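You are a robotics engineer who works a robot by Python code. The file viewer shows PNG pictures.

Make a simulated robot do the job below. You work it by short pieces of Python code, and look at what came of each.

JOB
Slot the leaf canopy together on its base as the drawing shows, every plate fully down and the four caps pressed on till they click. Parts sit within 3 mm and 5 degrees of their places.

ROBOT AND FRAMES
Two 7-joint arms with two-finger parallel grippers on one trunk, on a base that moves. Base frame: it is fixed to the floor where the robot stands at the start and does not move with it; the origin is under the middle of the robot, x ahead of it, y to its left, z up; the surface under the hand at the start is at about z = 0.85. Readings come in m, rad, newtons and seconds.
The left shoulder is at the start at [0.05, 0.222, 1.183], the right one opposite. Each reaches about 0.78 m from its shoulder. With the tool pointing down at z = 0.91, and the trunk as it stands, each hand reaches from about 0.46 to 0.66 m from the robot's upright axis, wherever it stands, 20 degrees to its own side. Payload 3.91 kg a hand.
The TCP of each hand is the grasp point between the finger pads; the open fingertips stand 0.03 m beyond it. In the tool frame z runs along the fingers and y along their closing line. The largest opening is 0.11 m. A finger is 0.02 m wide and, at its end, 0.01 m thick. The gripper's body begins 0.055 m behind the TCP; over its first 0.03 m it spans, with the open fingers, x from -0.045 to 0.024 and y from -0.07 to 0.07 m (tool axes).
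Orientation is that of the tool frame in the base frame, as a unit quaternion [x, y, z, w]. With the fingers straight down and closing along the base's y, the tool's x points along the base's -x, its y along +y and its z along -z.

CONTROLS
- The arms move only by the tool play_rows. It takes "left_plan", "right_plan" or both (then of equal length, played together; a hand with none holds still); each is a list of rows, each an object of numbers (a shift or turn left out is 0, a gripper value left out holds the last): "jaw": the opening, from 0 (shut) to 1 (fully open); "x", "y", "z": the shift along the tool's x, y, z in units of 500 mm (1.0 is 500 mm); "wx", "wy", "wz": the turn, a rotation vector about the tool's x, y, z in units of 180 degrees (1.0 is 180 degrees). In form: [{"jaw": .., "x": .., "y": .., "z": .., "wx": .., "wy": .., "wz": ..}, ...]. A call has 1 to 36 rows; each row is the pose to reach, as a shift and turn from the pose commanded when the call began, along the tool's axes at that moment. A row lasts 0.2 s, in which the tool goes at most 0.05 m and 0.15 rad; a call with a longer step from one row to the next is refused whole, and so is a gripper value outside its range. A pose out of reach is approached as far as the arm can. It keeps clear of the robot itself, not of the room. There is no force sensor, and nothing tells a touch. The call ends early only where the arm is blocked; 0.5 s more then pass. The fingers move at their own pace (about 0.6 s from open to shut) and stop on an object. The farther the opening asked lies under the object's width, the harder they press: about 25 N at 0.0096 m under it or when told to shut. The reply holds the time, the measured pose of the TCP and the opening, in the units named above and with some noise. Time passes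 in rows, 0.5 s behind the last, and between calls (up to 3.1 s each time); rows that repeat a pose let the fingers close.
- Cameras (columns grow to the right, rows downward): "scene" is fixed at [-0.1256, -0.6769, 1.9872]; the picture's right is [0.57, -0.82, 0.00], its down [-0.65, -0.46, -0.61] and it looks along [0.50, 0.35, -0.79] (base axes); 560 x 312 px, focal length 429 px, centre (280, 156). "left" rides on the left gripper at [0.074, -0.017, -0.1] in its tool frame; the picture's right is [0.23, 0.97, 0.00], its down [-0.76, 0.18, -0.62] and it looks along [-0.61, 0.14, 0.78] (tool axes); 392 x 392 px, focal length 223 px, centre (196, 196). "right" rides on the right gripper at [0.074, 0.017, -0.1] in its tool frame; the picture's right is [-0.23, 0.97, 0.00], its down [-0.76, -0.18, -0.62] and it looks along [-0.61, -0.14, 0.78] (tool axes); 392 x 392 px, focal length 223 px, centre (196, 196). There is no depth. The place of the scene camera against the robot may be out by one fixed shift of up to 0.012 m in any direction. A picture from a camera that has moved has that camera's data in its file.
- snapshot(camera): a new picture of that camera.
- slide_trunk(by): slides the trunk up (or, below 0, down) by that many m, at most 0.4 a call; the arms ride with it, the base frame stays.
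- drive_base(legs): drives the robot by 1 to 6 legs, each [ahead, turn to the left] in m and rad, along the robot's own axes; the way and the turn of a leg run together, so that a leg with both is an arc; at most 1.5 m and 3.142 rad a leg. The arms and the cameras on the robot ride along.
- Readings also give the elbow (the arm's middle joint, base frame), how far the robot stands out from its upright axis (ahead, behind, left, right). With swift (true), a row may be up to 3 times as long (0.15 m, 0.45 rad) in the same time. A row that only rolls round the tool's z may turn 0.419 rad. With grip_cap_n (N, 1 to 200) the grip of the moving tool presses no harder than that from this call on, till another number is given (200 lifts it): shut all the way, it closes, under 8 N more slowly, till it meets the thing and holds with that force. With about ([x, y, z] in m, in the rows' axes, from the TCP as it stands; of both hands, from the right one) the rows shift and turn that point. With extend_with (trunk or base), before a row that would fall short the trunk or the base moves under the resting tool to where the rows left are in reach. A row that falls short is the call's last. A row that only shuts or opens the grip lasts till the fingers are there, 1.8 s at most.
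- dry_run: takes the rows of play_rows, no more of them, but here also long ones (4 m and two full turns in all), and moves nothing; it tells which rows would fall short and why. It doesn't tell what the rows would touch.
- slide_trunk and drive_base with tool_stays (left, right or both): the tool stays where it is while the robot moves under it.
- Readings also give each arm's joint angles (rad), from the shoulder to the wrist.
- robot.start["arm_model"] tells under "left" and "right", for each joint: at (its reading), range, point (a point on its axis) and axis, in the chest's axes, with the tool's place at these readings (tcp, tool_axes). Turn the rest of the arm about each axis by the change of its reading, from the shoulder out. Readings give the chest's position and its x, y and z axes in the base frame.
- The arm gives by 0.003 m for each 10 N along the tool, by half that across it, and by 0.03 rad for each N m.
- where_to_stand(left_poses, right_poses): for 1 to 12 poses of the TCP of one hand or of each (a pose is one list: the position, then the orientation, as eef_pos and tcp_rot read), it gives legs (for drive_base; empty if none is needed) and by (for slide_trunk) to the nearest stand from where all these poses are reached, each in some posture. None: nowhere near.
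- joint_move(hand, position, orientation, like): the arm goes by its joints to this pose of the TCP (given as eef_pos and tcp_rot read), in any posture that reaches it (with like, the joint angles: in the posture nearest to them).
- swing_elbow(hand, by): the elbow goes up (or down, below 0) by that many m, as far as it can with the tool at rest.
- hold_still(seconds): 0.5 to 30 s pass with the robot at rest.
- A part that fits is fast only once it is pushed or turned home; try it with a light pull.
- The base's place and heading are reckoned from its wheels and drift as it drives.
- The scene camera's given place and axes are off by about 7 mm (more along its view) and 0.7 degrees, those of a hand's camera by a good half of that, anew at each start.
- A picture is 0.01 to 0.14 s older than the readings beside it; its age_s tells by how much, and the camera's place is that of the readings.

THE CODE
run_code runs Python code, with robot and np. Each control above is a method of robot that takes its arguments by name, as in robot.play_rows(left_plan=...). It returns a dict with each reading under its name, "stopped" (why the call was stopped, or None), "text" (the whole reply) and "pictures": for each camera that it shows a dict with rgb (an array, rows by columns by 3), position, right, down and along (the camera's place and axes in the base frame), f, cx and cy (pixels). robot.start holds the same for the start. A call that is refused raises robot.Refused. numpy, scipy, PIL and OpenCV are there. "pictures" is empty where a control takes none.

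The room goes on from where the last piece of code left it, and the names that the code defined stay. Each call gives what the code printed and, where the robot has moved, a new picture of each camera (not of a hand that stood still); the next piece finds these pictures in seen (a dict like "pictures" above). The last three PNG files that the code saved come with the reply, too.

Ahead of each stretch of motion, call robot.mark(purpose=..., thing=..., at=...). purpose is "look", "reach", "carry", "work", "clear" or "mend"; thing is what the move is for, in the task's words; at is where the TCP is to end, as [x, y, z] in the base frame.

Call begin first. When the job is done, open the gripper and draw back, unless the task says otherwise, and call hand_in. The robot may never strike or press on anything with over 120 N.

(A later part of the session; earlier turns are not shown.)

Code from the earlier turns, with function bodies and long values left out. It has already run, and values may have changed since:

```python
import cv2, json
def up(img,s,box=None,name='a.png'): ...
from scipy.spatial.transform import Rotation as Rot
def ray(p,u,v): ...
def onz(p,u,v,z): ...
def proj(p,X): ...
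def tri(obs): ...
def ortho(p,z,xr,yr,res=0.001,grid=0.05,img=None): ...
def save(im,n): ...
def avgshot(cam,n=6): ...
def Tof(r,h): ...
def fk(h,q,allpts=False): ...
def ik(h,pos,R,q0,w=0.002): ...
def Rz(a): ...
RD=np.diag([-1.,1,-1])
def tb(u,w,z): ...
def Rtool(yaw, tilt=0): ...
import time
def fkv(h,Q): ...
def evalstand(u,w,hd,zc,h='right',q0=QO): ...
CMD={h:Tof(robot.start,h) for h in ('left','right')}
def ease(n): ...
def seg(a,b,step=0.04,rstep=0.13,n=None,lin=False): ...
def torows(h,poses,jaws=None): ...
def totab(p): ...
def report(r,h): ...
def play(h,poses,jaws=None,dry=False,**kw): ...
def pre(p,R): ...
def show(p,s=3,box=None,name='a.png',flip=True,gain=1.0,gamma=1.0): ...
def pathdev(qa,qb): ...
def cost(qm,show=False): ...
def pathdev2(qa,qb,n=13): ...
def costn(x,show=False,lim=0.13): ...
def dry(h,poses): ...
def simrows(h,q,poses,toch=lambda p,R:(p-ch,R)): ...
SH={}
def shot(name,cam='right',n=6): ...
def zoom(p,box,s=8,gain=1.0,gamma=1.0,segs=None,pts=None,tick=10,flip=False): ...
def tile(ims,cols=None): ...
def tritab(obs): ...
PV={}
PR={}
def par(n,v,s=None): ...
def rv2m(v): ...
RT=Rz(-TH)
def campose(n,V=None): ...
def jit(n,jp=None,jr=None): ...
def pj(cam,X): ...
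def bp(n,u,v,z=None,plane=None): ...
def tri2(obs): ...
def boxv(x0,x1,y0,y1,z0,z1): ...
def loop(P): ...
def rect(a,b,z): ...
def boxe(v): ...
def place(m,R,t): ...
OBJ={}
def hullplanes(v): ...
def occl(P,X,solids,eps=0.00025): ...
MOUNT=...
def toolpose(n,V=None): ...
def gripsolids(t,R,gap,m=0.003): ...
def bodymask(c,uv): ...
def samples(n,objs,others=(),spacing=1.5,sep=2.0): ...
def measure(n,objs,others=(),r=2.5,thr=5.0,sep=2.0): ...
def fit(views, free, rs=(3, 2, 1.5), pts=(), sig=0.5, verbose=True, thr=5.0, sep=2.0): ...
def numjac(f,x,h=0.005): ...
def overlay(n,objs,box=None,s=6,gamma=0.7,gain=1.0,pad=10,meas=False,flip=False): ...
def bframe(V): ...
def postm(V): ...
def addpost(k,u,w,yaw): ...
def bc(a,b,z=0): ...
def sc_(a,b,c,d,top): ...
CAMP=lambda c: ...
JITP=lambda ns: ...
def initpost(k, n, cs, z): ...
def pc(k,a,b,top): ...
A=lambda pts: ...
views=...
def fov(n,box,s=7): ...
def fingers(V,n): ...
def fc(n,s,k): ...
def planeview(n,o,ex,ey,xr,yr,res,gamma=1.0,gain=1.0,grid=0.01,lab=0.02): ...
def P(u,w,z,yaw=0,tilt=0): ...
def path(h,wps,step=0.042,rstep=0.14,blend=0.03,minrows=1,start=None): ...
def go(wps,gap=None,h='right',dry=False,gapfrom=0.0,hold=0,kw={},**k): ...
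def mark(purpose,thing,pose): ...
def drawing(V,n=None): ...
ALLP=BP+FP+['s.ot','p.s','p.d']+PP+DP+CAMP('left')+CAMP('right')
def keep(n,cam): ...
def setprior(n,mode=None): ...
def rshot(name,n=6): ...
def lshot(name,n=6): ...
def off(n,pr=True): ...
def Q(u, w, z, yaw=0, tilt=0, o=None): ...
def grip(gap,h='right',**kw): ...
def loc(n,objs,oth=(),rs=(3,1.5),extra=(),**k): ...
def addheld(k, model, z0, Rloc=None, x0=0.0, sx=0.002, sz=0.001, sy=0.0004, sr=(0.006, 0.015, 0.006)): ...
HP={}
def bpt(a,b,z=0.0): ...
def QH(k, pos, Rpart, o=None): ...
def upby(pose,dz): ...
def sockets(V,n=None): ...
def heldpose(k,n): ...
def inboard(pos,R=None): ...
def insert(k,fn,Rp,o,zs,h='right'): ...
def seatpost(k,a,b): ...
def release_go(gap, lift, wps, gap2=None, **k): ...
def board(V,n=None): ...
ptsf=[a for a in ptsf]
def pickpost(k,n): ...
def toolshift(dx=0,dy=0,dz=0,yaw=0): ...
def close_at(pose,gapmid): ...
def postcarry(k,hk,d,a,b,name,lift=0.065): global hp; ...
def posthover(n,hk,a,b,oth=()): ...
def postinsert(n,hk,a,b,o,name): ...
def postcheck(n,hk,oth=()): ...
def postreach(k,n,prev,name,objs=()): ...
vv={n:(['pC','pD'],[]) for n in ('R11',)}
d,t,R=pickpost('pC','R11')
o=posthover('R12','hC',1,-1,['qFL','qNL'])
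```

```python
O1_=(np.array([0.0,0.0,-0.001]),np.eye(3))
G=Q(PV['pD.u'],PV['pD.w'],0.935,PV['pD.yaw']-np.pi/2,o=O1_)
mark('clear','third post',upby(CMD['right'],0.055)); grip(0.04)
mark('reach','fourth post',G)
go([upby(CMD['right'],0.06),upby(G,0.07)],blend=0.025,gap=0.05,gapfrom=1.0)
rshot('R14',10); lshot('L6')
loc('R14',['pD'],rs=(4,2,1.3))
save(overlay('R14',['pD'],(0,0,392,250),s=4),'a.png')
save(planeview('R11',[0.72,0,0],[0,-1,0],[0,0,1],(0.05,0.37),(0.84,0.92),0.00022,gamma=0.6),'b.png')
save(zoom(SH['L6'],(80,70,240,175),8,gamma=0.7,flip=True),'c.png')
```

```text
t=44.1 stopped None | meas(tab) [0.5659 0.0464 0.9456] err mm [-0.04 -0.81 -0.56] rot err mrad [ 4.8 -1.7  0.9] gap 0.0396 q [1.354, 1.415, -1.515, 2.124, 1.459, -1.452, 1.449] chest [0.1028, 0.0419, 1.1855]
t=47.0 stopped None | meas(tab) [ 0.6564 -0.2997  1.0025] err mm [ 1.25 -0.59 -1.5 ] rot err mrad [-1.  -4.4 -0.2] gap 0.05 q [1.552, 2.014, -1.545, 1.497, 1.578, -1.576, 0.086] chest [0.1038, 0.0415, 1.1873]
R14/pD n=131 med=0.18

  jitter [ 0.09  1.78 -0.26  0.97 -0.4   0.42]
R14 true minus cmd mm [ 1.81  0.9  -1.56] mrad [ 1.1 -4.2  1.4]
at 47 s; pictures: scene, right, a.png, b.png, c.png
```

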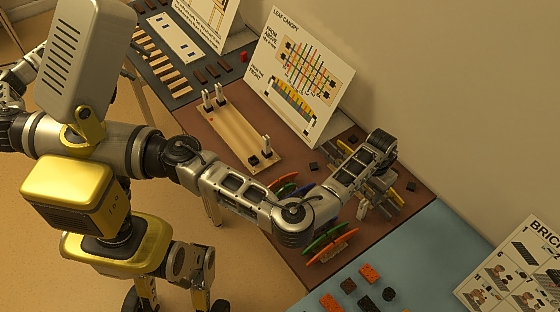

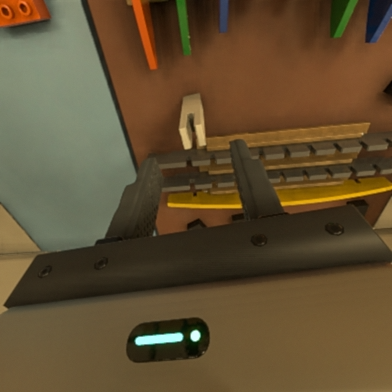

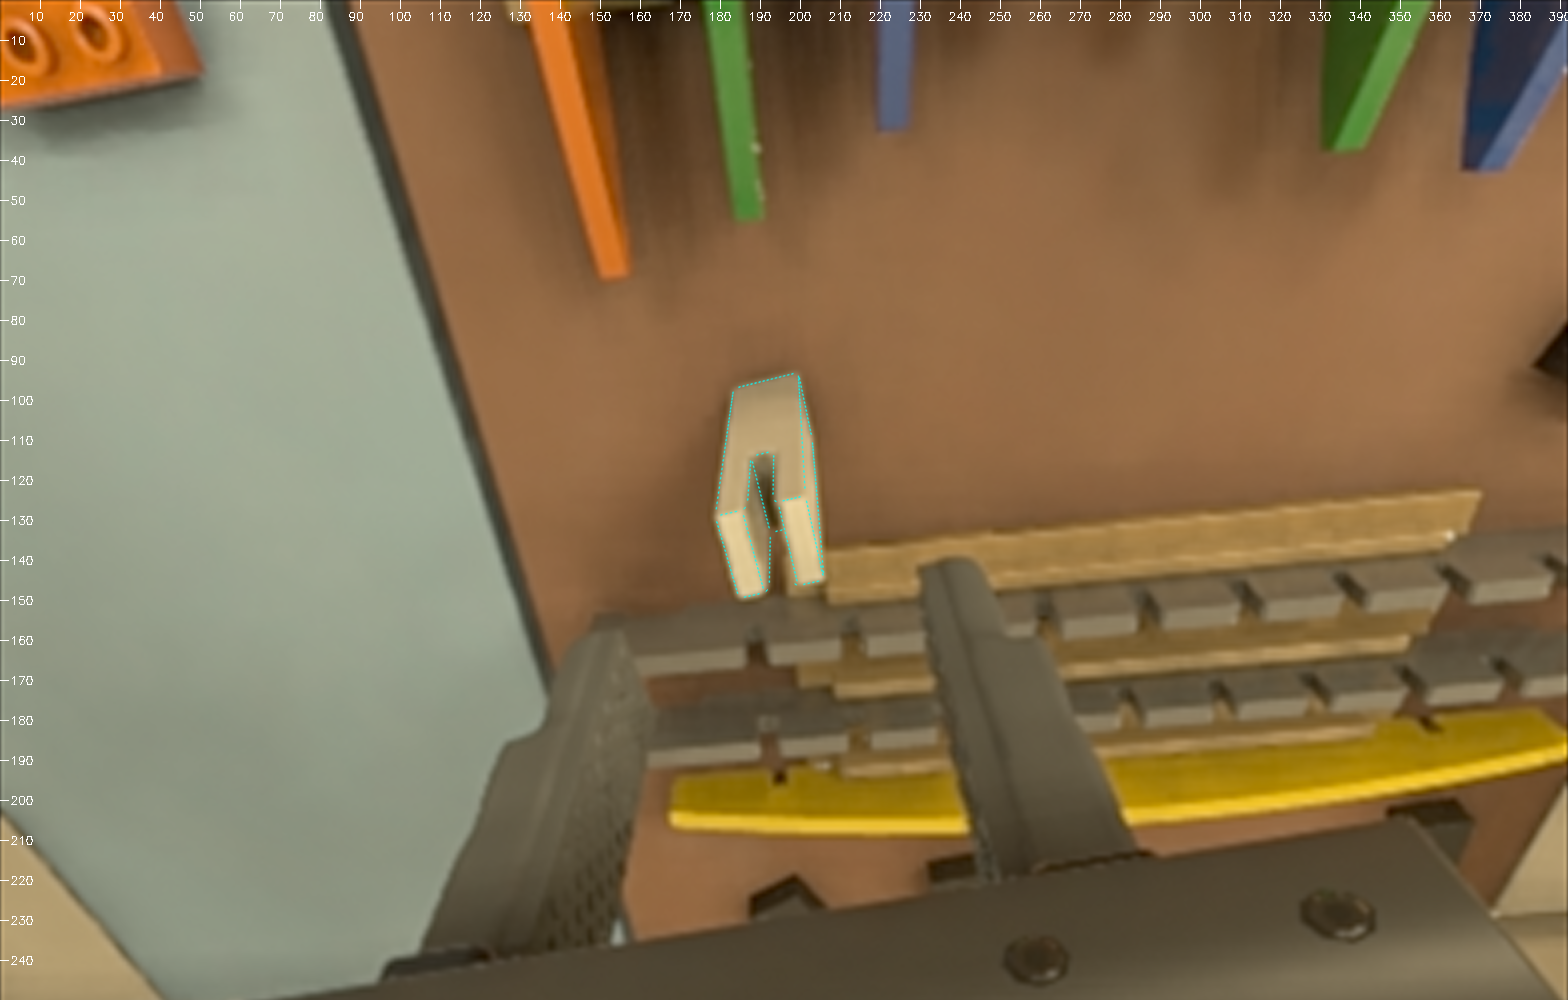

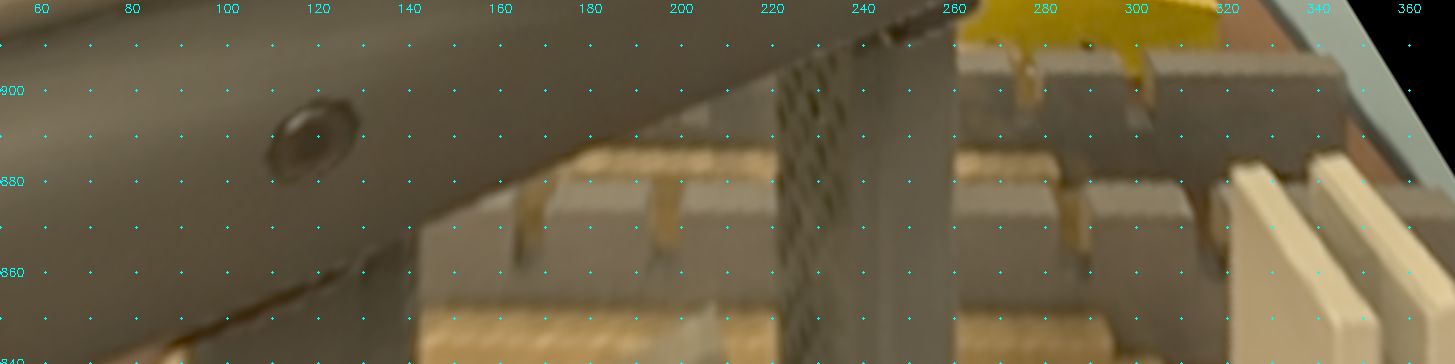

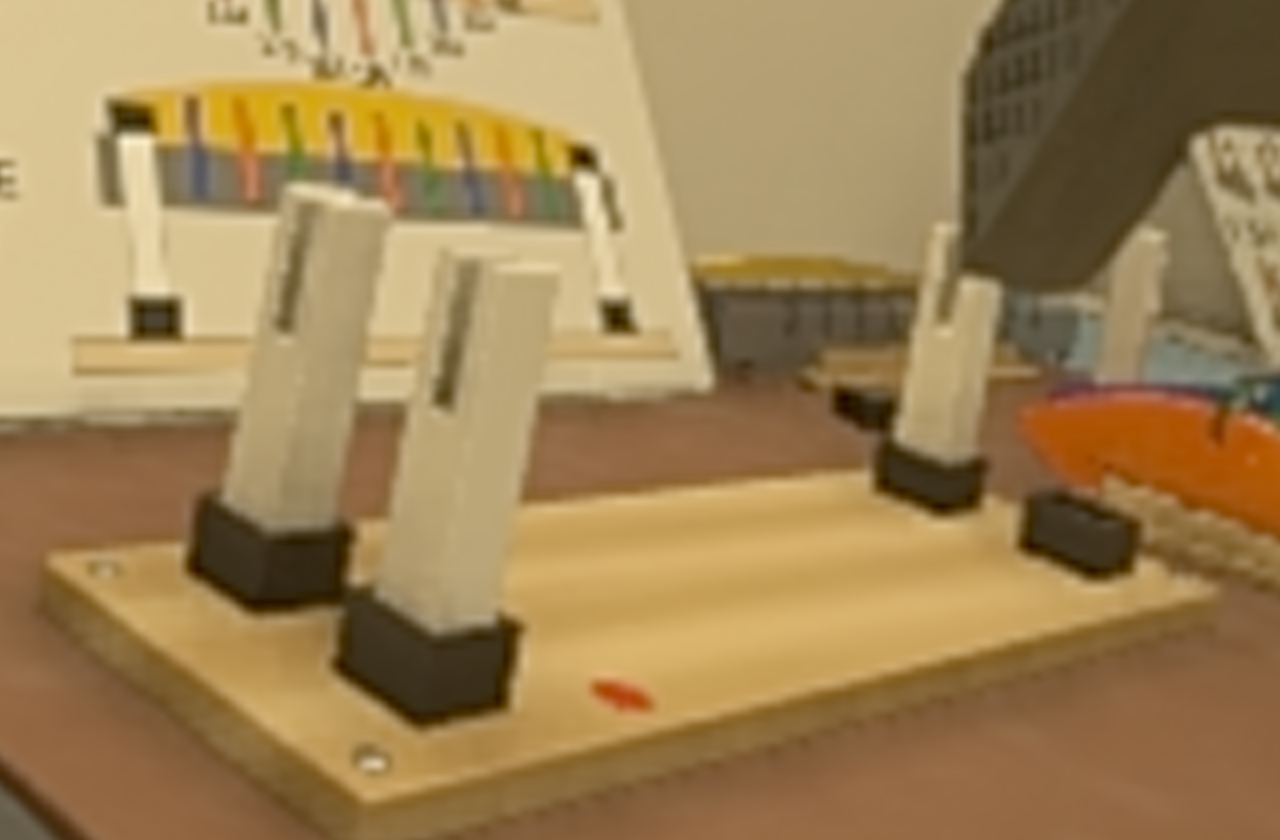

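```python
o=off('R14'); oo=(o[0]*np.array([1,1,0.3]),np.eye(3))
G=Q(PV['pD.u'],PV['pD.w'],0.935,PV['pD.yaw']-np.pi/2,o=oo)
mark('reach','fourth post',G)
go([G],gap=0.036,step=0.03)
rshot('R15'); loc('R15',['pD'],rs=(3,1.3))
d,t,R=pickpost('pD','R15')
save(overlay('R15',['pD'],(0,0,392,250),s=4),'a.png')
```

```text
R14 true minus cmd mm [ 1.81  0.9  -1.56] mrad [ 1.1 -4.2  1.4]
t=48.2 stopped None | meas(tab) [ 0.6549 -0.302   0.9356] err mm [ 1.54 -2.02  0.13] rot err mrad [-1.  -4.4 -0.2] gap 0.0359 q [1.536, 1.998, -1.756, 1.484, 1.604, -1.351, 0.082] chest [0.1039, 0.0414, 1.1872]
R15/pD n=130 med=0.28

  jitter [ 0.34  0.78 -0.11  0.37 -0.28  0.05]
R15 true minus cmd mm [ 1.61 -1.5   0.28] mrad [-0.3 -3.6  0.2]
foot in tool [-0.1804  2.4238 85.7153] yaw diff 1.5705786626299267
at 48 s; pictures: scene, right, a.png
```

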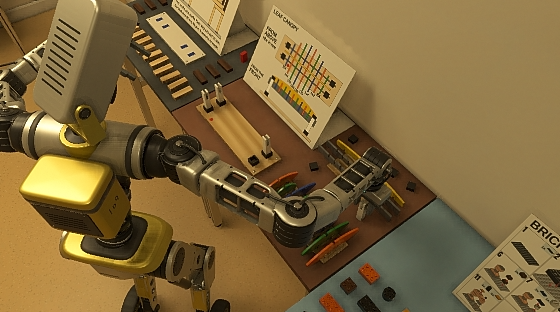

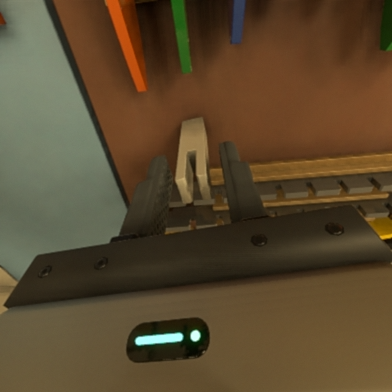

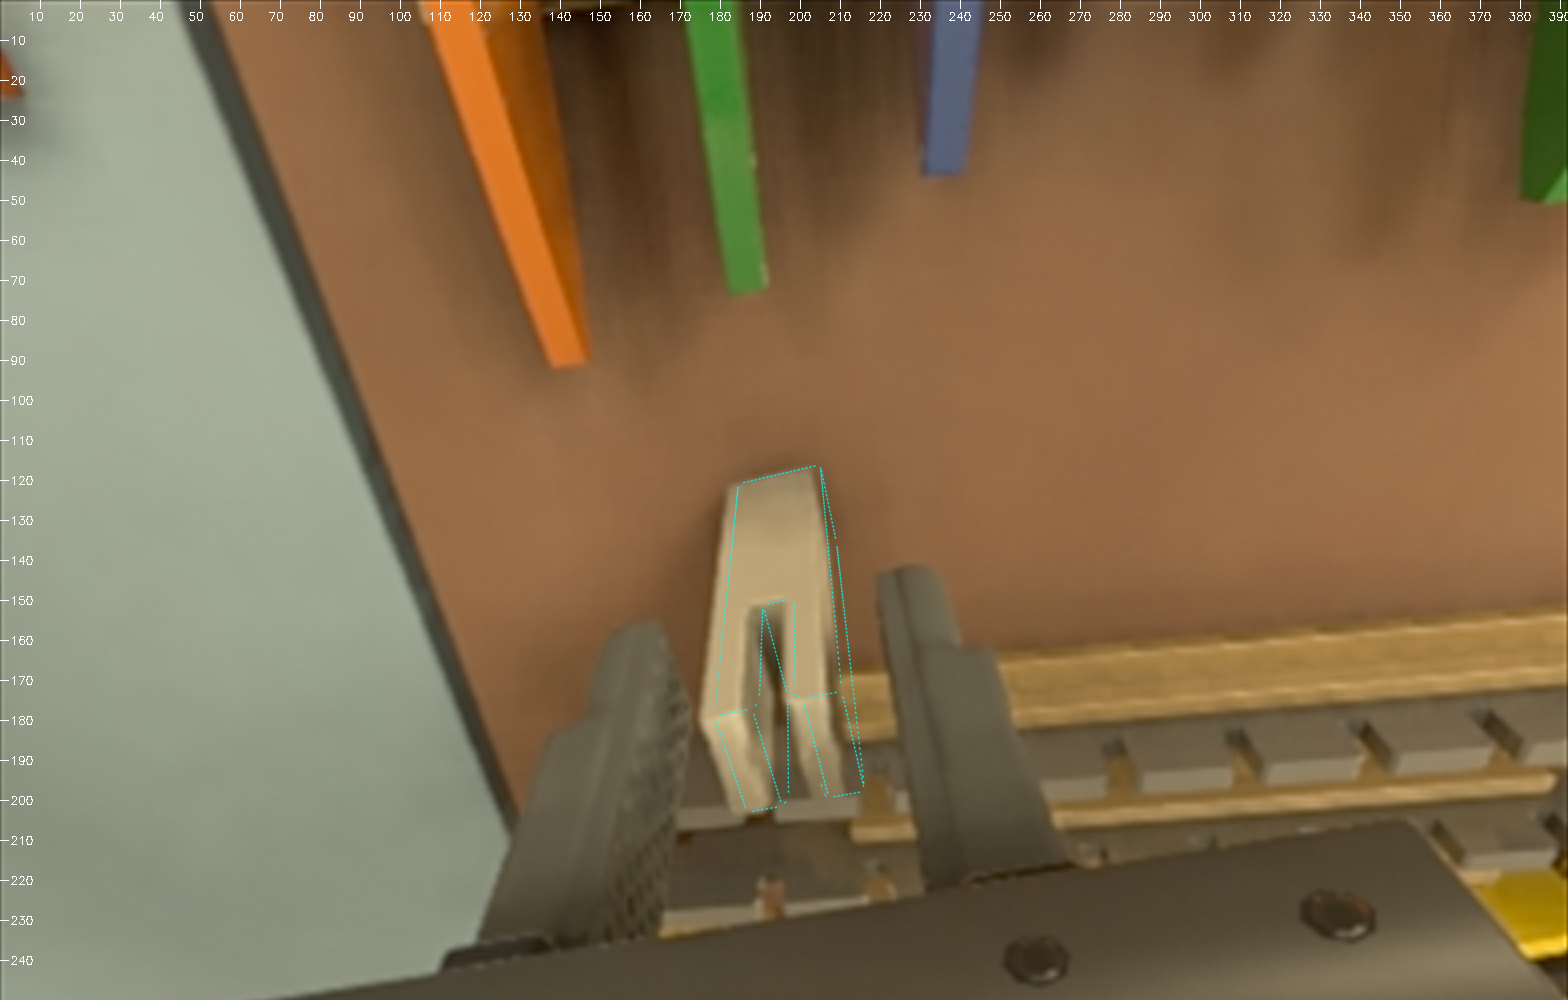

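```python
def coarse(n,objs,oth=(),rad=8,apply=True):
    S=[s for s in samples(n,objs,oth) if s[0] in objs]
    img=SH[n].get('fl',SH[n]['rgb']).astype(np.float32)
    gx=cv2.Sobel(img,cv2.CV_32F,1,0,ksize=3)/8; gy=cv2.Sobel(img,cv2.CV_32F,0,1,ksize=3)/8
    uv=np.array([s[3] for s in S]);D=np.array([s[4] for s in S]);N=np.stack([-D[:,1],D[:,0]],1)
    sh=np.array([(a,b) for a in np.arange(-rad,rad+.1,0.5) for b in np.arange(-rad,rad+.1,0.5)])
    q=(uv[None]+sh[:,None]-0.5).astype(np.float32)
    g=cv2.remap(gx,q[...,0],q[...,1],cv2.INTER_LINEAR)*N[None,:,0:1]+cv2.remap(gy,q[...,0],q[...,1],cv2.INTER_LINEAR)*N[None,:,1:2]
    sc=np.sqrt(np.minimum(np.linalg.norm(g,axis=2),30)).mean(1)*(1-0.05*(sh**2).sum(1)/rad**2)
    b=sh[np.argmax(sc)]
    P_,R_,f,c=campose(n); X=np.array([OBJ[o](PV,n)[0].mean((0,1)) for o in objs]).mean(0)
    segs={o:OBJ[o](PV,n)[0] for o in objs}
    X=np.array([segs[s[0]][s[1]][0]*(1-s[2])+segs[s[0]][s[1]][1]*s[2] for s in S]); z=np.median((X-P_)@R_[:,2])
    dP=-R_[:,:2]@b*z/f
    if apply:
        for i,k in enumerate('xyz'): PV[n+'.p'+k]+=dP[i]
    return b,-dP
def loc(n,objs,oth=(),rs=(2,1.3),extra=(),co=True,**k):
    views[n]=(list(objs),list(oth))
    if co:
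        st=[o for o in objs if o not in HP]; b,_=coarse(n,st,list(oth)+[o for o in objs if o in HP],rad=6); print('coarse',b)
    fit({n:views[n]},JITP([n])+list(extra),rs=rs,verbose=1,**k); print('  jitter',np.round([PV[k]*1000 for k in JITP([n])],2)); return off(n)
PRE=('R0','R1','L0','L1')
par('pre.x',0,0.003);par('pre.y',0,0.003);par('pre.a',0,0.005)
_cp=campose if not hasattr(campose,'w') else _cp
def campose(n,V=None):
    V=V or PV; P_,R_,f,c=_cp(n,V)
    if n in PRE:
        Ra=rv2m([0,0,V['pre.a']]); cc=np.array([0.55,0,0]); return Ra@(P_-cc)+cc+np.array([V['pre.x'],V['pre.y'],0]),Ra@R_,f,c
    return P_,R_,f,c
campose.w=1
loc('R15',['pD'])
d,t,R=pickpost('pD','R15')
save(overlay('R15',['pD'],(120,90,280,230),s=6),'a.png')
for n in [k for k in views if k[0]=='R' and k not in PRE and 'cmd' in SH[k]]:
    t_,R_=toolpose(n); c=RT@SH[n]['cmd'][0]; rd=RT@np.array(SH[n]['r']['right_eef_pos']); mp,mR=MOUNT['right']
    cp=RT@SH[n]['position']-R_@mp
    print(n,np.round(c,3),'true-cmd',np.round((t_-c)*1000,1),'read-cmd',np.round((rd-c)*1000,1),'campl-cmd',np.round((cp-c)*1000,1))
```

```text
coarse [-3.5  0.5]
R15/pD n=225 med=0.25

  jitter [ 0.05  2.87 -0.09  0.83 -0.17  0.77]
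R15 true minus cmd mm [1.33 0.6  0.3 ] mrad [ 0.1 -3.5  0.9]
foot in tool [-0.2135  0.2724 85.7327] yaw diff 1.5698560785936548
R2 [0.58  0.154 1.14 ] true-cmd [ 0.6 -0.4 -0.4] read-cmd [-0.7 -2.1 -0.6] campl-cmd [-0.2 -0.8 -1.3]
R3 [0.664 0.173 0.995] true-cmd [ 0.2 -1.9 -0.6] read-cmd [ 0.  -2.1 -0.2] campl-cmd [-0.4 -3.3 -2.2]
R4 [0.664 0.174 0.935] true-cmd [ 0.6 -1.9  0.5] read-cmd [ 1.4 -2.3  0. ] campl-cmd [-0.1 -3.3 -0.2]
R6 [0.566 0.336 0.97 ] true-cmd [ 0.8 -2.7 -1.2] read-cmd [ 1.  -2.  -1.4] campl-cmd [ 0.4 -3.4 -1.8]
R5 [0.664 0.174 0.935] true-cmd [ 0.5 -2.   0.4] read-cmd [ 1.3 -2.4  0. ] campl-cmd [ 1.  -1.5 -0.7]
R7 [0.565 0.338 0.946] true-cmd [ 0.4 -2.   1.5] read-cmd [-0.6 -1.9  1.5] campl-cmd [-0.  -4.   1.2]
R8 [ 0.54  -0.02   0.935] true-cmd [ 0.1 -0.7 -0.1] read-cmd [ 0.2 -1.4 -0.9] campl-cmd [ 0.7 -2.9 -0. ]
R9 [0.513 0.337 0.971] true-cmd [ 0.2 -2.2  1.8] read-cmd [ 0.1 -2.4  0.8] campl-cmd [ 0.4 -3.6  0.9]
R10 [0.513 0.337 0.944] true-cmd [ 0.5 -1.9  2.3] read-cmd [ 1.  -2.5  1.4] campl-cmd [ 0.4 -1.9  0.5]
R11 [ 0.635 -0.212  0.935] true-cmd [0.3 0.5 1.7] read-cmd [ 0.5 -0.6  1.8] campl-cmd [ 0.9 -1.8  0.8]
R12 [0.564 0.049 0.972] true-cmd [-1.1  0.1  1. ] read-cmd [-0.7 -1.9  1.6] campl-cmd [-1.7 -0.7 -0.6]
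R13 [0.566 0.047 0.946] true-cmd [-0.3 -0.2  2.6] read-cmd [ 0.5 -1.7  1.4] campl-cmd [ 0.7 -0.9  2.2]
R14 [ 0.655 -0.299  1.004] true-cmd [ 1.8  0.9 -1.6] read-cmd [ 1.2 -0.6 -1.5] campl-cmd [ 2.5 -1.2 -1. ]
R15 [ 0.653 -0.3    0.935] true-cmd [1.3 0.6 0.3] read-cmd [ 1.5 -2.   0.1] campl-cmd [ 0.9 -2.5  0.8]
at 48 s; pictures: a.png
```

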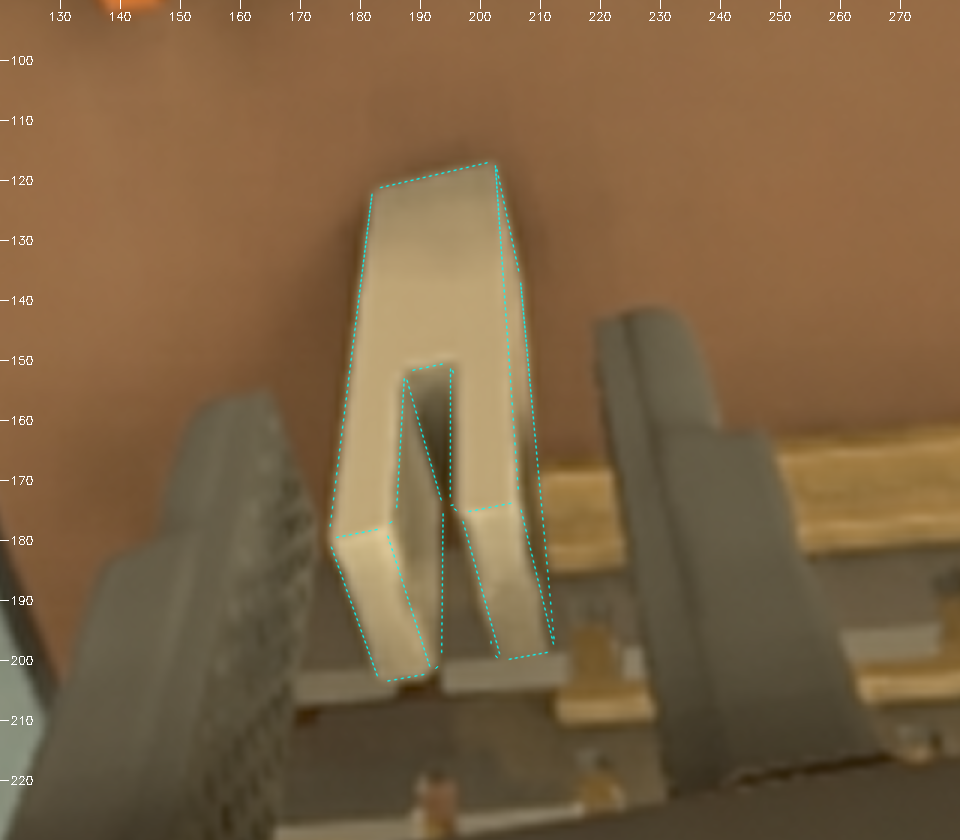

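```python
r=grip(0.0)
hp=addheld('hD',postm,d[2],Rloc=RD@Rz(np.pi/2),x0=d[0],sx=0.001,sz=0.0006)
O0=(np.array([0.0,0.0005,-0.0005]),np.eye(3))
Rp180=Rz(PV['b.yaw']+np.pi)
H=QH('hD',bpt(-PV['s.a'],-PV['s.b'],0.024),Rp180,O0)
mark('carry','fourth post to the near right socket',upby(H,-0.024))
z=CMD['right'][0][2]+0.075
go([upby(CMD['right'],0.075),upby(H,z-H[0][2]),H],blend=0.02)
rshot('R16'); SH['R16']['margin']=0.001
o=loc('R16',['board','sock','hD'],['qFR','qFL','qNL'],extra=hp)
print('foot in board',inboard(heldpose('hD','R16')[0]),Rot.from_matrix(heldpose('hD','R16')[1]@Rp180.T).as_rotvec())
save(overlay('R16',['board','sock','hD','qFR','qFL','qNL','draw'],(0,0,392,250),s=4),'a.png')
```

```text
t=48.8 stopped None | meas(tab) [ 0.6549 -0.3021  0.9356] err mm [ 1.47 -2.14  0.13] rot err mrad [-1.  -4.4 -0.2] gap 0.0175 q [1.536, 2.0, -1.756, 1.485, 1.604, -1.351, 0.082] chest [0.1039, 0.0415, 1.1872]
t=52.1 stopped None | meas(tab) [0.51   0.0462 0.9706] err mm [-1.88 -2.17 -0.47] rot err mrad [1.4 8.8 3.7] gap 0.0175 q [1.358, 1.438, -1.45, 2.33, 1.492, -1.522, 0.049] chest [0.1022, 0.0414, 1.1862]
coarse [ 2. -2.]
R16/board n=132 med=0.12; R16/sock n=196 med=0.22; R16/hD n=129 med=0.42
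hD.x=-0.10(0.31), hD.y=-0.03(0.23), hD.z=85.64(0.51), hD.rx=-4.23(2.74), hD.ry=9.24(3.87), hD.rz=2.51(5.39)
  jitter [ 2.3   1.09  0.82  0.87 -1.43 -0.39]
R16 true minus cmd mm [ 0.58 -0.13  0.42] mrad [0.8 4.6 4. ]
foot in board [ -25.7  -143.23   24.01] [-0.0085  0.0089  0.0015]
at 52 s; pictures: scene, right, a.png
```

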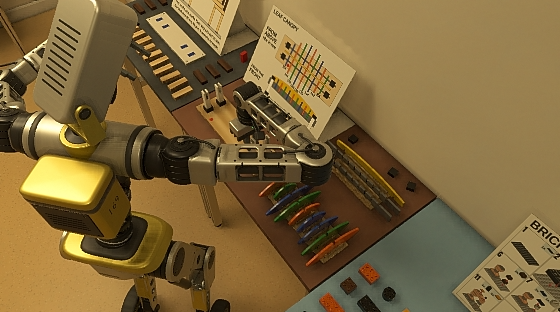

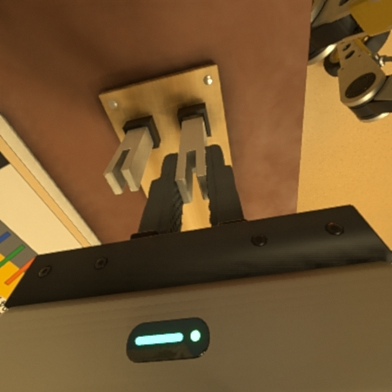

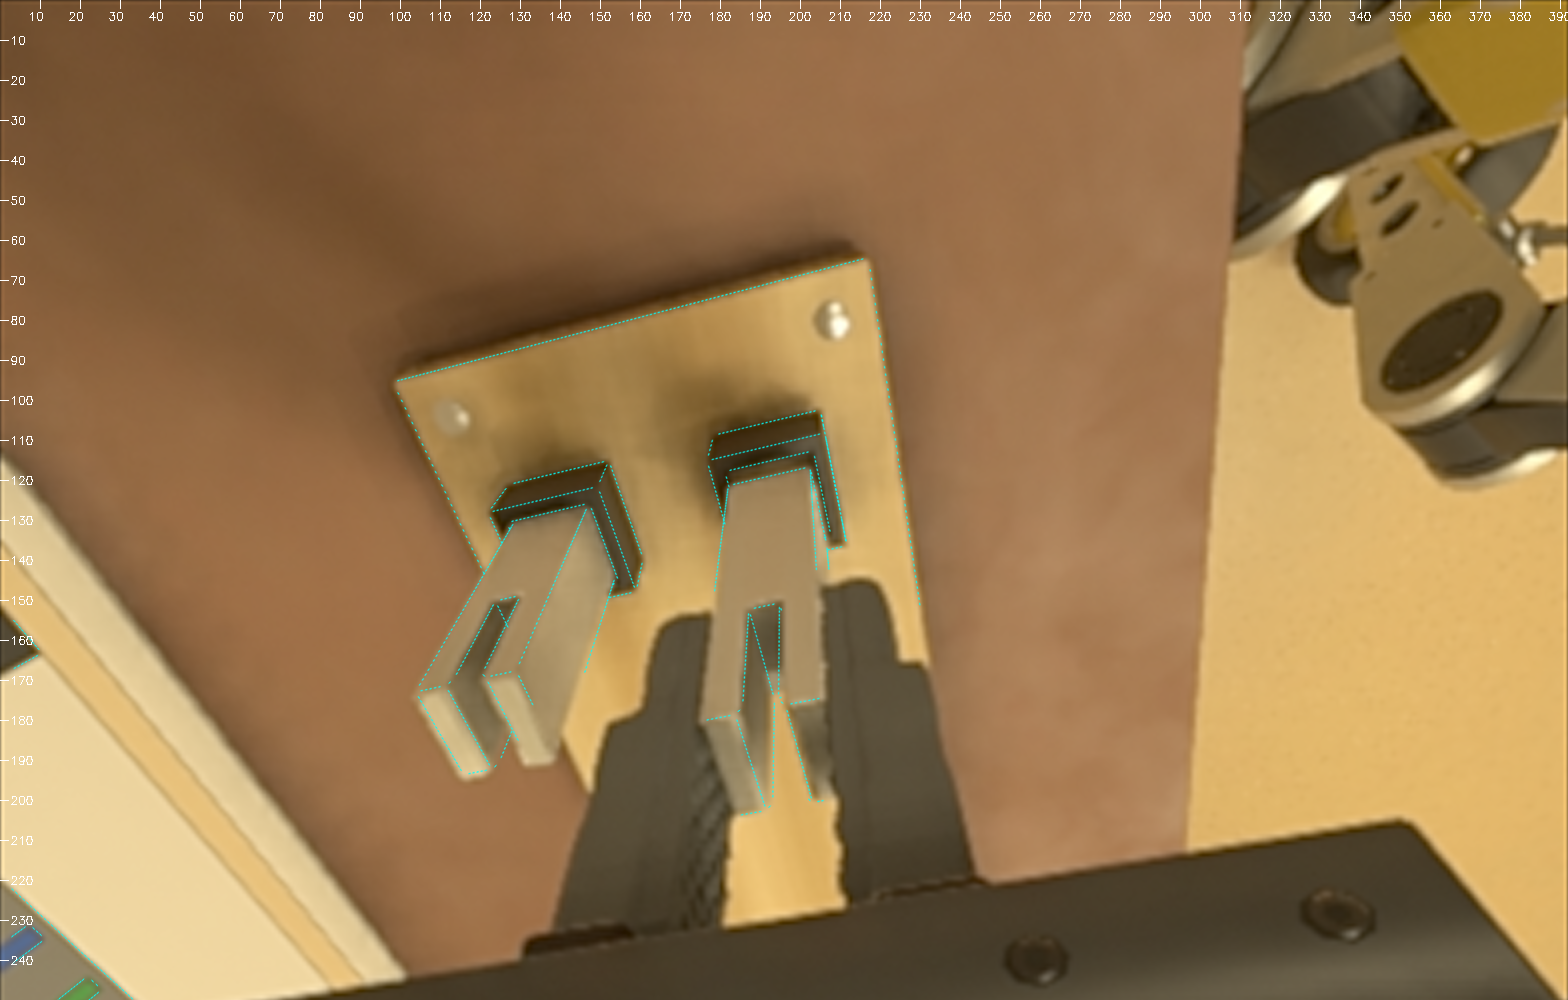

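```python
Rn=heldpose('hD','R16')[1]; Rp=rv2m(0.5*Rot.from_matrix(Rn@Rp180.T).as_rotvec())@Rp180
oo=(o[0]*np.array([1,1,0.5]),o[1]); fn=lambda z:bpt(-PV['s.a'],-PV['s.b'],z)
mark('work','fourth post into its socket',QH('hD',fn(0),Rp,oo))
insert('hD',fn,Rp,oo,[0.0215,0.018,0.012,0.005,0.0,-0.002])
rshot('R17'); SH['R17']['margin']=0.001
hp2=addheld('hD2',postm,PV['hD.z'],Rloc=RD@Rz(np.pi/2),x0=PV['hD.x'],sx=0.001)
loc('R17',['board','sock','hD2'],['qFR'],extra=hp2); views['R17']=(['board','sock','qFR','draw'],['hD2']);views['R16']=(['board','sock','qFR','draw'],['hD'])
print('foot in board',inboard(heldpose('hD2','R17')[0]))
save(overlay('R17',['board','sock','hD2','qFR'],(80,60,270,220),s=6),'a.png')
```

```text
t=53.4 stopped None | meas(tab) [0.5106 0.0462 0.9476] err mm [-0.65 -1.48  2.33] rot err mrad [-1.7 -2.3  2.8] gap 0.0175 q [1.3, 1.436, -1.487, 2.33, 1.41, -1.459, 0.059] chest [0.1017, 0.0415, 1.1864]
coarse [ 0.5 -2. ]
R17/board n=134 med=0.17; R17/sock n=214 med=0.22; R17/hD2 n=109 med=0.53
hD2.x=0.01(0.64), hD2.y=-0.05(0.29), hD2.z=85.54(0.71), hD2.rx=-2.59(3.48), hD2.ry=10.14(8.17), hD2.rz=2.63(5.63)
  jitter [ 0.76  0.65  1.33  0.73 -0.7   0.29]
R17 true minus cmd mm [ 0.45 -0.62  3.42] mrad [ 0.1 -2.8  4.2]
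foot in board [ -25.39 -144.21    1.31]
at 53 s; pictures: scene, right, a.png
```

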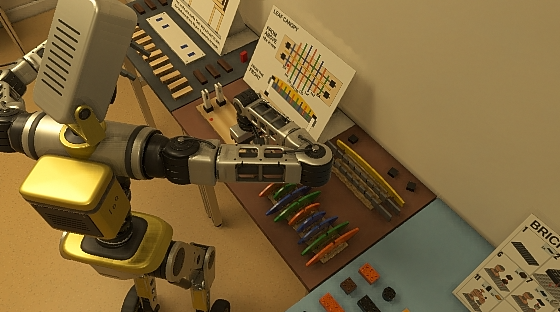

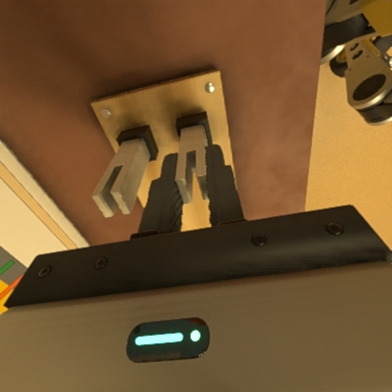

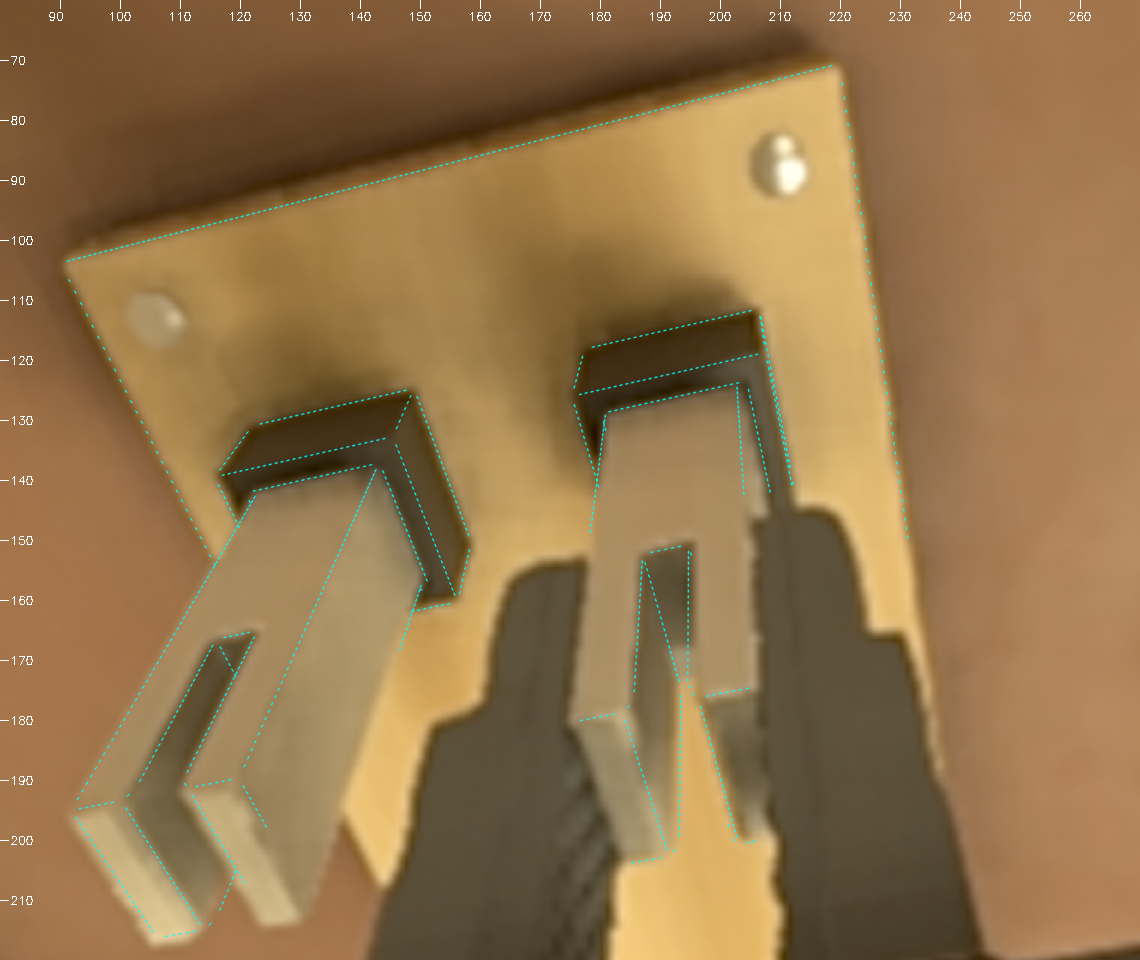

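```python
class Trk(dict):
    def __init__(s,d): super().__init__(d); s.used=set()
    def __getitem__(s,k): s.used.add(k); return dict.__getitem__(s,k)
    def get(s,k,d=None): s.used.add(k); return dict.get(s,k,d)
def fit(views,free,rs=(3,2,1.5),pts=(),sig=0.5,verbose=True,thr=5.0,sep=2.0,cons=(),its=6):
    free=list(dict.fromkeys(free)); fi={k:i for i,k in enumerate(free)}
    mu=np.array([PR[k][0] for k in free]);sg=np.array([PR[k][1] for k in free]); sc=np.minimum(sg,0.002)
    for r in rs:
        B=[]; c=max(0.35,0.3*r)
        for n,(objs,oth) in views.items():
            m=measure(n,objs,oth,r,thr,sep) if r else []
            for o in objs:
                mm=[a for a in m if a[0]==o]
                if not mm: continue
                ii=np.array([a[1] for a in mm]); cnt=np.bincount(ii)[ii]
                t=np.array([a[2] for a in mm])[:,None];q=np.array([a[3] for a in mm]);N=np.array([a[4] for a in mm])
                w=np.array([a[5] for a in mm])/np.sqrt(1+cnt/8.0)/sig
                def f(V,n=n,o=o,ii=ii,t=t,q=q,N=N):
                    s=OBJ[o](V,n)[0][ii]; return ((pj(campose(n,V),s[:,0]+t*(s[:,1]-s[:,0]))-q)*N).sum(1)
                B.append((n+'/'+o,f,w,True))
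        for n,fn,q,s_ in pts: B.append((None,lambda V,n=n,fn=fn,q=q:pj(campose(n,V),fn(V))-q,np.ones(2)/s_,False))
        for fn,s_ in cons: B.append((None,fn,1/np.asarray(s_,float),False))
        deps=[]
        for b in B:
            T=Trk(PV); b[1](T); deps.append([k for k in T.used if k in fi])
        for it in range(its):
            if it in (0,2) :
                Js=[]
                for b,dk in zip(B,deps):
                    e0=b[1](PV); J=np.empty((len(e0),len(dk)))
                    for j,k in enumerate(dk):
                        v=PV[k]; PV[k]=v+0.01*sc[fi[k]]; J[:,j]=(b[1](PV)-e0)/0.01; PV[k]=v
                    Js.append(J)
            x=np.array([PV[k] for k in free]); Hs=np.diag((sc/sg)**2); g=(x-mu)/sg*(sc/sg); Es=[]
            for b,dk,J in zip(B,deps,Js):
                e=b[1](PV); Es.append(e); w2=b[2]**2*(1/(1+(e/c)**2) if b[3] else np.ones(len(e)))
                ix=[fi[k] for k in dk]; Hs[np.ix_(ix,ix)]+=J.T@(J*w2[:,None]); g[ix]+=J.T@(w2*e)
            PV.update(zip(free,x-np.linalg.solve(Hs,g)*sc))
    sd=np.sqrt(np.diag(np.linalg.inv(Hs)))*sc
    if verbose:
        if len(views)<8 or verbose>2: print('; '.join('%s n=%d med=%.2f'%(b[0],len(e),np.median(abs(e))) for b,e in zip(B,Es) if b[0]))
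        else: print('bad:','; '.join('%s n=%d med=%.2f'%(b[0],len(e),np.median(abs(e))) for b,e in zip(B,Es) if b[0] and np.median(abs(e))>0.3))
        print(', '.join('%s=%.2f(%.2f)'%(k,PV[k]*1000,d*1000) for k,d in zip(free,sd) if verbose==2 or k.split('.')[0] not in SH))
    return dict(zip(free,sd))
for n in ('R9','R12'): views[n]=(['board','sock','draw'],['hB' if n=='R9' else 'hC','qFL'])
views['R6']=(['board','sock','draw'],['hA']); views['R5']=(['board','draw'],['hA'])
views['R11']=(['pC','pD'],[])
for k in ('pC','pD'):
    for a in ('.u','.w'): PR[k+a]=(PV[k+a],0.02)
QP=[k+'.'+s for k in ('qFL','qFR') for s in ('a','b','z','rx','ry','rz')]
for c in ('left','right'): PR[c+'.f']=(0,0.003)
t0=time.time()
fit(views,ALLP+['s.i','p.c','pre.x','pre.y','pre.a','right.f','left.f']+QP+JITP(views),rs=(1.5,1.2),pts=A(ptsf)); print(time.time()-t0)
for n in views: print(n,np.round([PV[k]*1000 for k in JITP([n])],1), np.round(-off(n,False)[0]*1000,1) if 'cmd' in SH[n] else '')
```

```text
bad: R0/board n=27 med=0.43; R11/pC n=176 med=0.31
zt=849.43(0.72), b.u=538.02(0.38), b.w=190.18(0.29), b.yaw=-7.64(0.98), b.a=54.81(0.09), b.b=184.66(0.22), b.h=11.80(0.23), s.a=25.98(0.05), s.b=143.92(0.18), s.o=12.85(0.04), s.h=18.47(0.14), f.x=9.45(0.16), f.z=29.42(0.80), f.y=0.86(0.25), s.ot=13.22(0.04), p.s=3.05(0.05), p.d=30.65(0.22), p.a=9.09(0.04), p.b=9.14(0.04), p.h=88.78(0.25), pA.u=663.87(0.41), pA.w=171.51(0.31), pA.yaw=671.26(8.52), pB.u=539.96(0.43), pB.w=-24.10(0.35), pB.yaw=72.54(8.42), pC.u=634.12(0.54), pC.w=-215.74(0.43), pC.yaw=481.79(9.71), pD.u=654.62(0.58), pD.w=-301.44(0.49), pD.yaw=1688.50(4.98), d.u=708.70(0.44), d.w=146.94(0.31), d.z=873.57(0.73), d.yaw=-7.05(1.39), d.t=524.93(2.27), d.p=22.37(0.04), d.hw=3.02(0.04), d.y0=45.64(0.17), d.y1=82.90(0.19), d.g0=42.39(0.15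), d.g1=64.65(0.16), d.sx=115.03(0.18), d.sw=10.54(0.10), d.sh=14.03(0.19), d.xl=252.19(0.45), d.xr=167.96(0.32), d.yc=179.29(0.33), d.sc=20.79(0.18), d.cw=9.60(0.13), left.px=-3.24(0.37), left.py=-4.06(0.56), left.pz=-7.83(0.80), left.rx=-2.30(1.47), left.ry=-0.65(1.78), left.rz=-3.95(1.27), right.px=0.65(0.24), right.py=0.98(0.49), right.pz=-6.58(0.71), right.rx=-5.17(1.10), right.ry=2.14(0.92), right.rz=0.43(0.83), s.i=9.96(0.05), p.c=0.28(0.07), pre.x=-0.42(0.58), pre.y=-2.18(0.58), pre.a=-1.21(1.22), right.f=-0.25(1.54), left.f=-0.36(1.61), qFL.a=0.01(0.45), qFL.b=-0.00(0.45), qFL.z=0.00(1.00), qFL.rx=2.56(11.22), qFL.ry=-1.86(11.96), qFL.rz=-2.26(26.23), qFR.a=0.21(0.32), qFR.b=-0.18(0.33), qFR.z=0.70(0.55), qFR.rx=-3.83(4.78), qFR.ry=0.86(4.51), qFR.rz=8.80(8.80)
5.931317567825317
R0 [ 0.  -0.   0.1  0.4  0.1 -0.1] 
R1 [ 0.2 -0.1 -0.4 -0.2  0.4 -0.8] [ 0.4  0.4 -0. ]
R2 [ 0.6 -0.2  0.3 -0.5  0.2  0.2] [ 0.1 -1.7 -0.6]
L0 [-0.3 -0.4 -0.2 -0.5  0.6  0. ] 
L1 [ 0.   0.4 -1.   0.1  0.1  0.6] 
R3 [ 0.2  0.2  0.1 -0.1  0.9 -0.1] [ 0.1 -2.4 -1. ]
R4 [-0.3  0.3  0.1 -0.6  0.5  0.4] [ 0.5 -2.4  0.1]
R6 [ 0.1 -0.9 -0.1 -0.2 -0.1 -0.6] [ 0.8 -3.4 -1.7]
R5 [-0.9 -0.3  0.2 -0.3  0.4 -0. ] [ 0.4 -2.4 -0. ]
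R7 [ 0.9  0.1 -0.3 -0.2 -0.7  1. ] [ 0.5 -2.7  1. ]
R8 [-0.2 -0.  -0.2  0.2  0.5 -0.8] [ 0.2 -2.1 -0.8]
L5 [-0.3  0.2 -0.2 -0.2 -0.2 -0.3] [-0.8 -1.9 -1.1]
R9 [-0.1 -0.   0.3 -0.  -0.  -0. ] [ 0.1 -2.9  1.2]
R10 [-0.2 -0.3  0.7 -0.6 -0.3  0.7] [ 0.5 -2.6  1.7]
R11 [-0.4  0.2 -0.1  0.8  0.   0.2] [ 0.3 -1.   1.3]
R12 [-0.   0.2 -0.2  0.7 -0.4  0.1] [-1.1 -1.2  0.5]
R13 [-0.8 -0.1  0.4  0.5 -0.1  0.1] [-0.3 -1.5  2.1]
R14 [ 0.1 -0.2 -0.3  0.1 -0.3 -0.2] [ 1.8 -1.1 -1.6]
R15 [ 0.1  0.8 -0.   0.4 -0.1  0.1] [ 1.3 -1.5  0.3]
R16 [ 1.4  0.3  0.3  0.7 -0.9 -0.7] [-0.4 -0.9 -0.1]
R17 [-0.2  0.   0.9  0.1 -0.5  0.2] [-0.6 -1.2  3. ]
at 53 s; pictures: none, as the robot has not moved
```

```python
ims=[planeview(n,[0,0,0.888],[0,-1,0],[1,0,0],(0.0,0.38),(0.68,0.80),0.00026,gamma=0.6) for n in ('R14','R1','R11')]
save(np.vstack(ims),'a.png')
save(np.vstack([zoom(SH['R14'],(140,115,392,215),6,gamma=0.6),zoom(SH['R1'],(155,95,305,195),8,gamma=0.6)[:, :1200].repeat(1,1) if False else np.pad(zoom(SH['R1'],(155,95,305,195),7,gamma=0.6),((0,0),(0,1512-1050),(0,0)))]),'b.png')
```

```text
at 53 s; pictures: a.png, b.png
```

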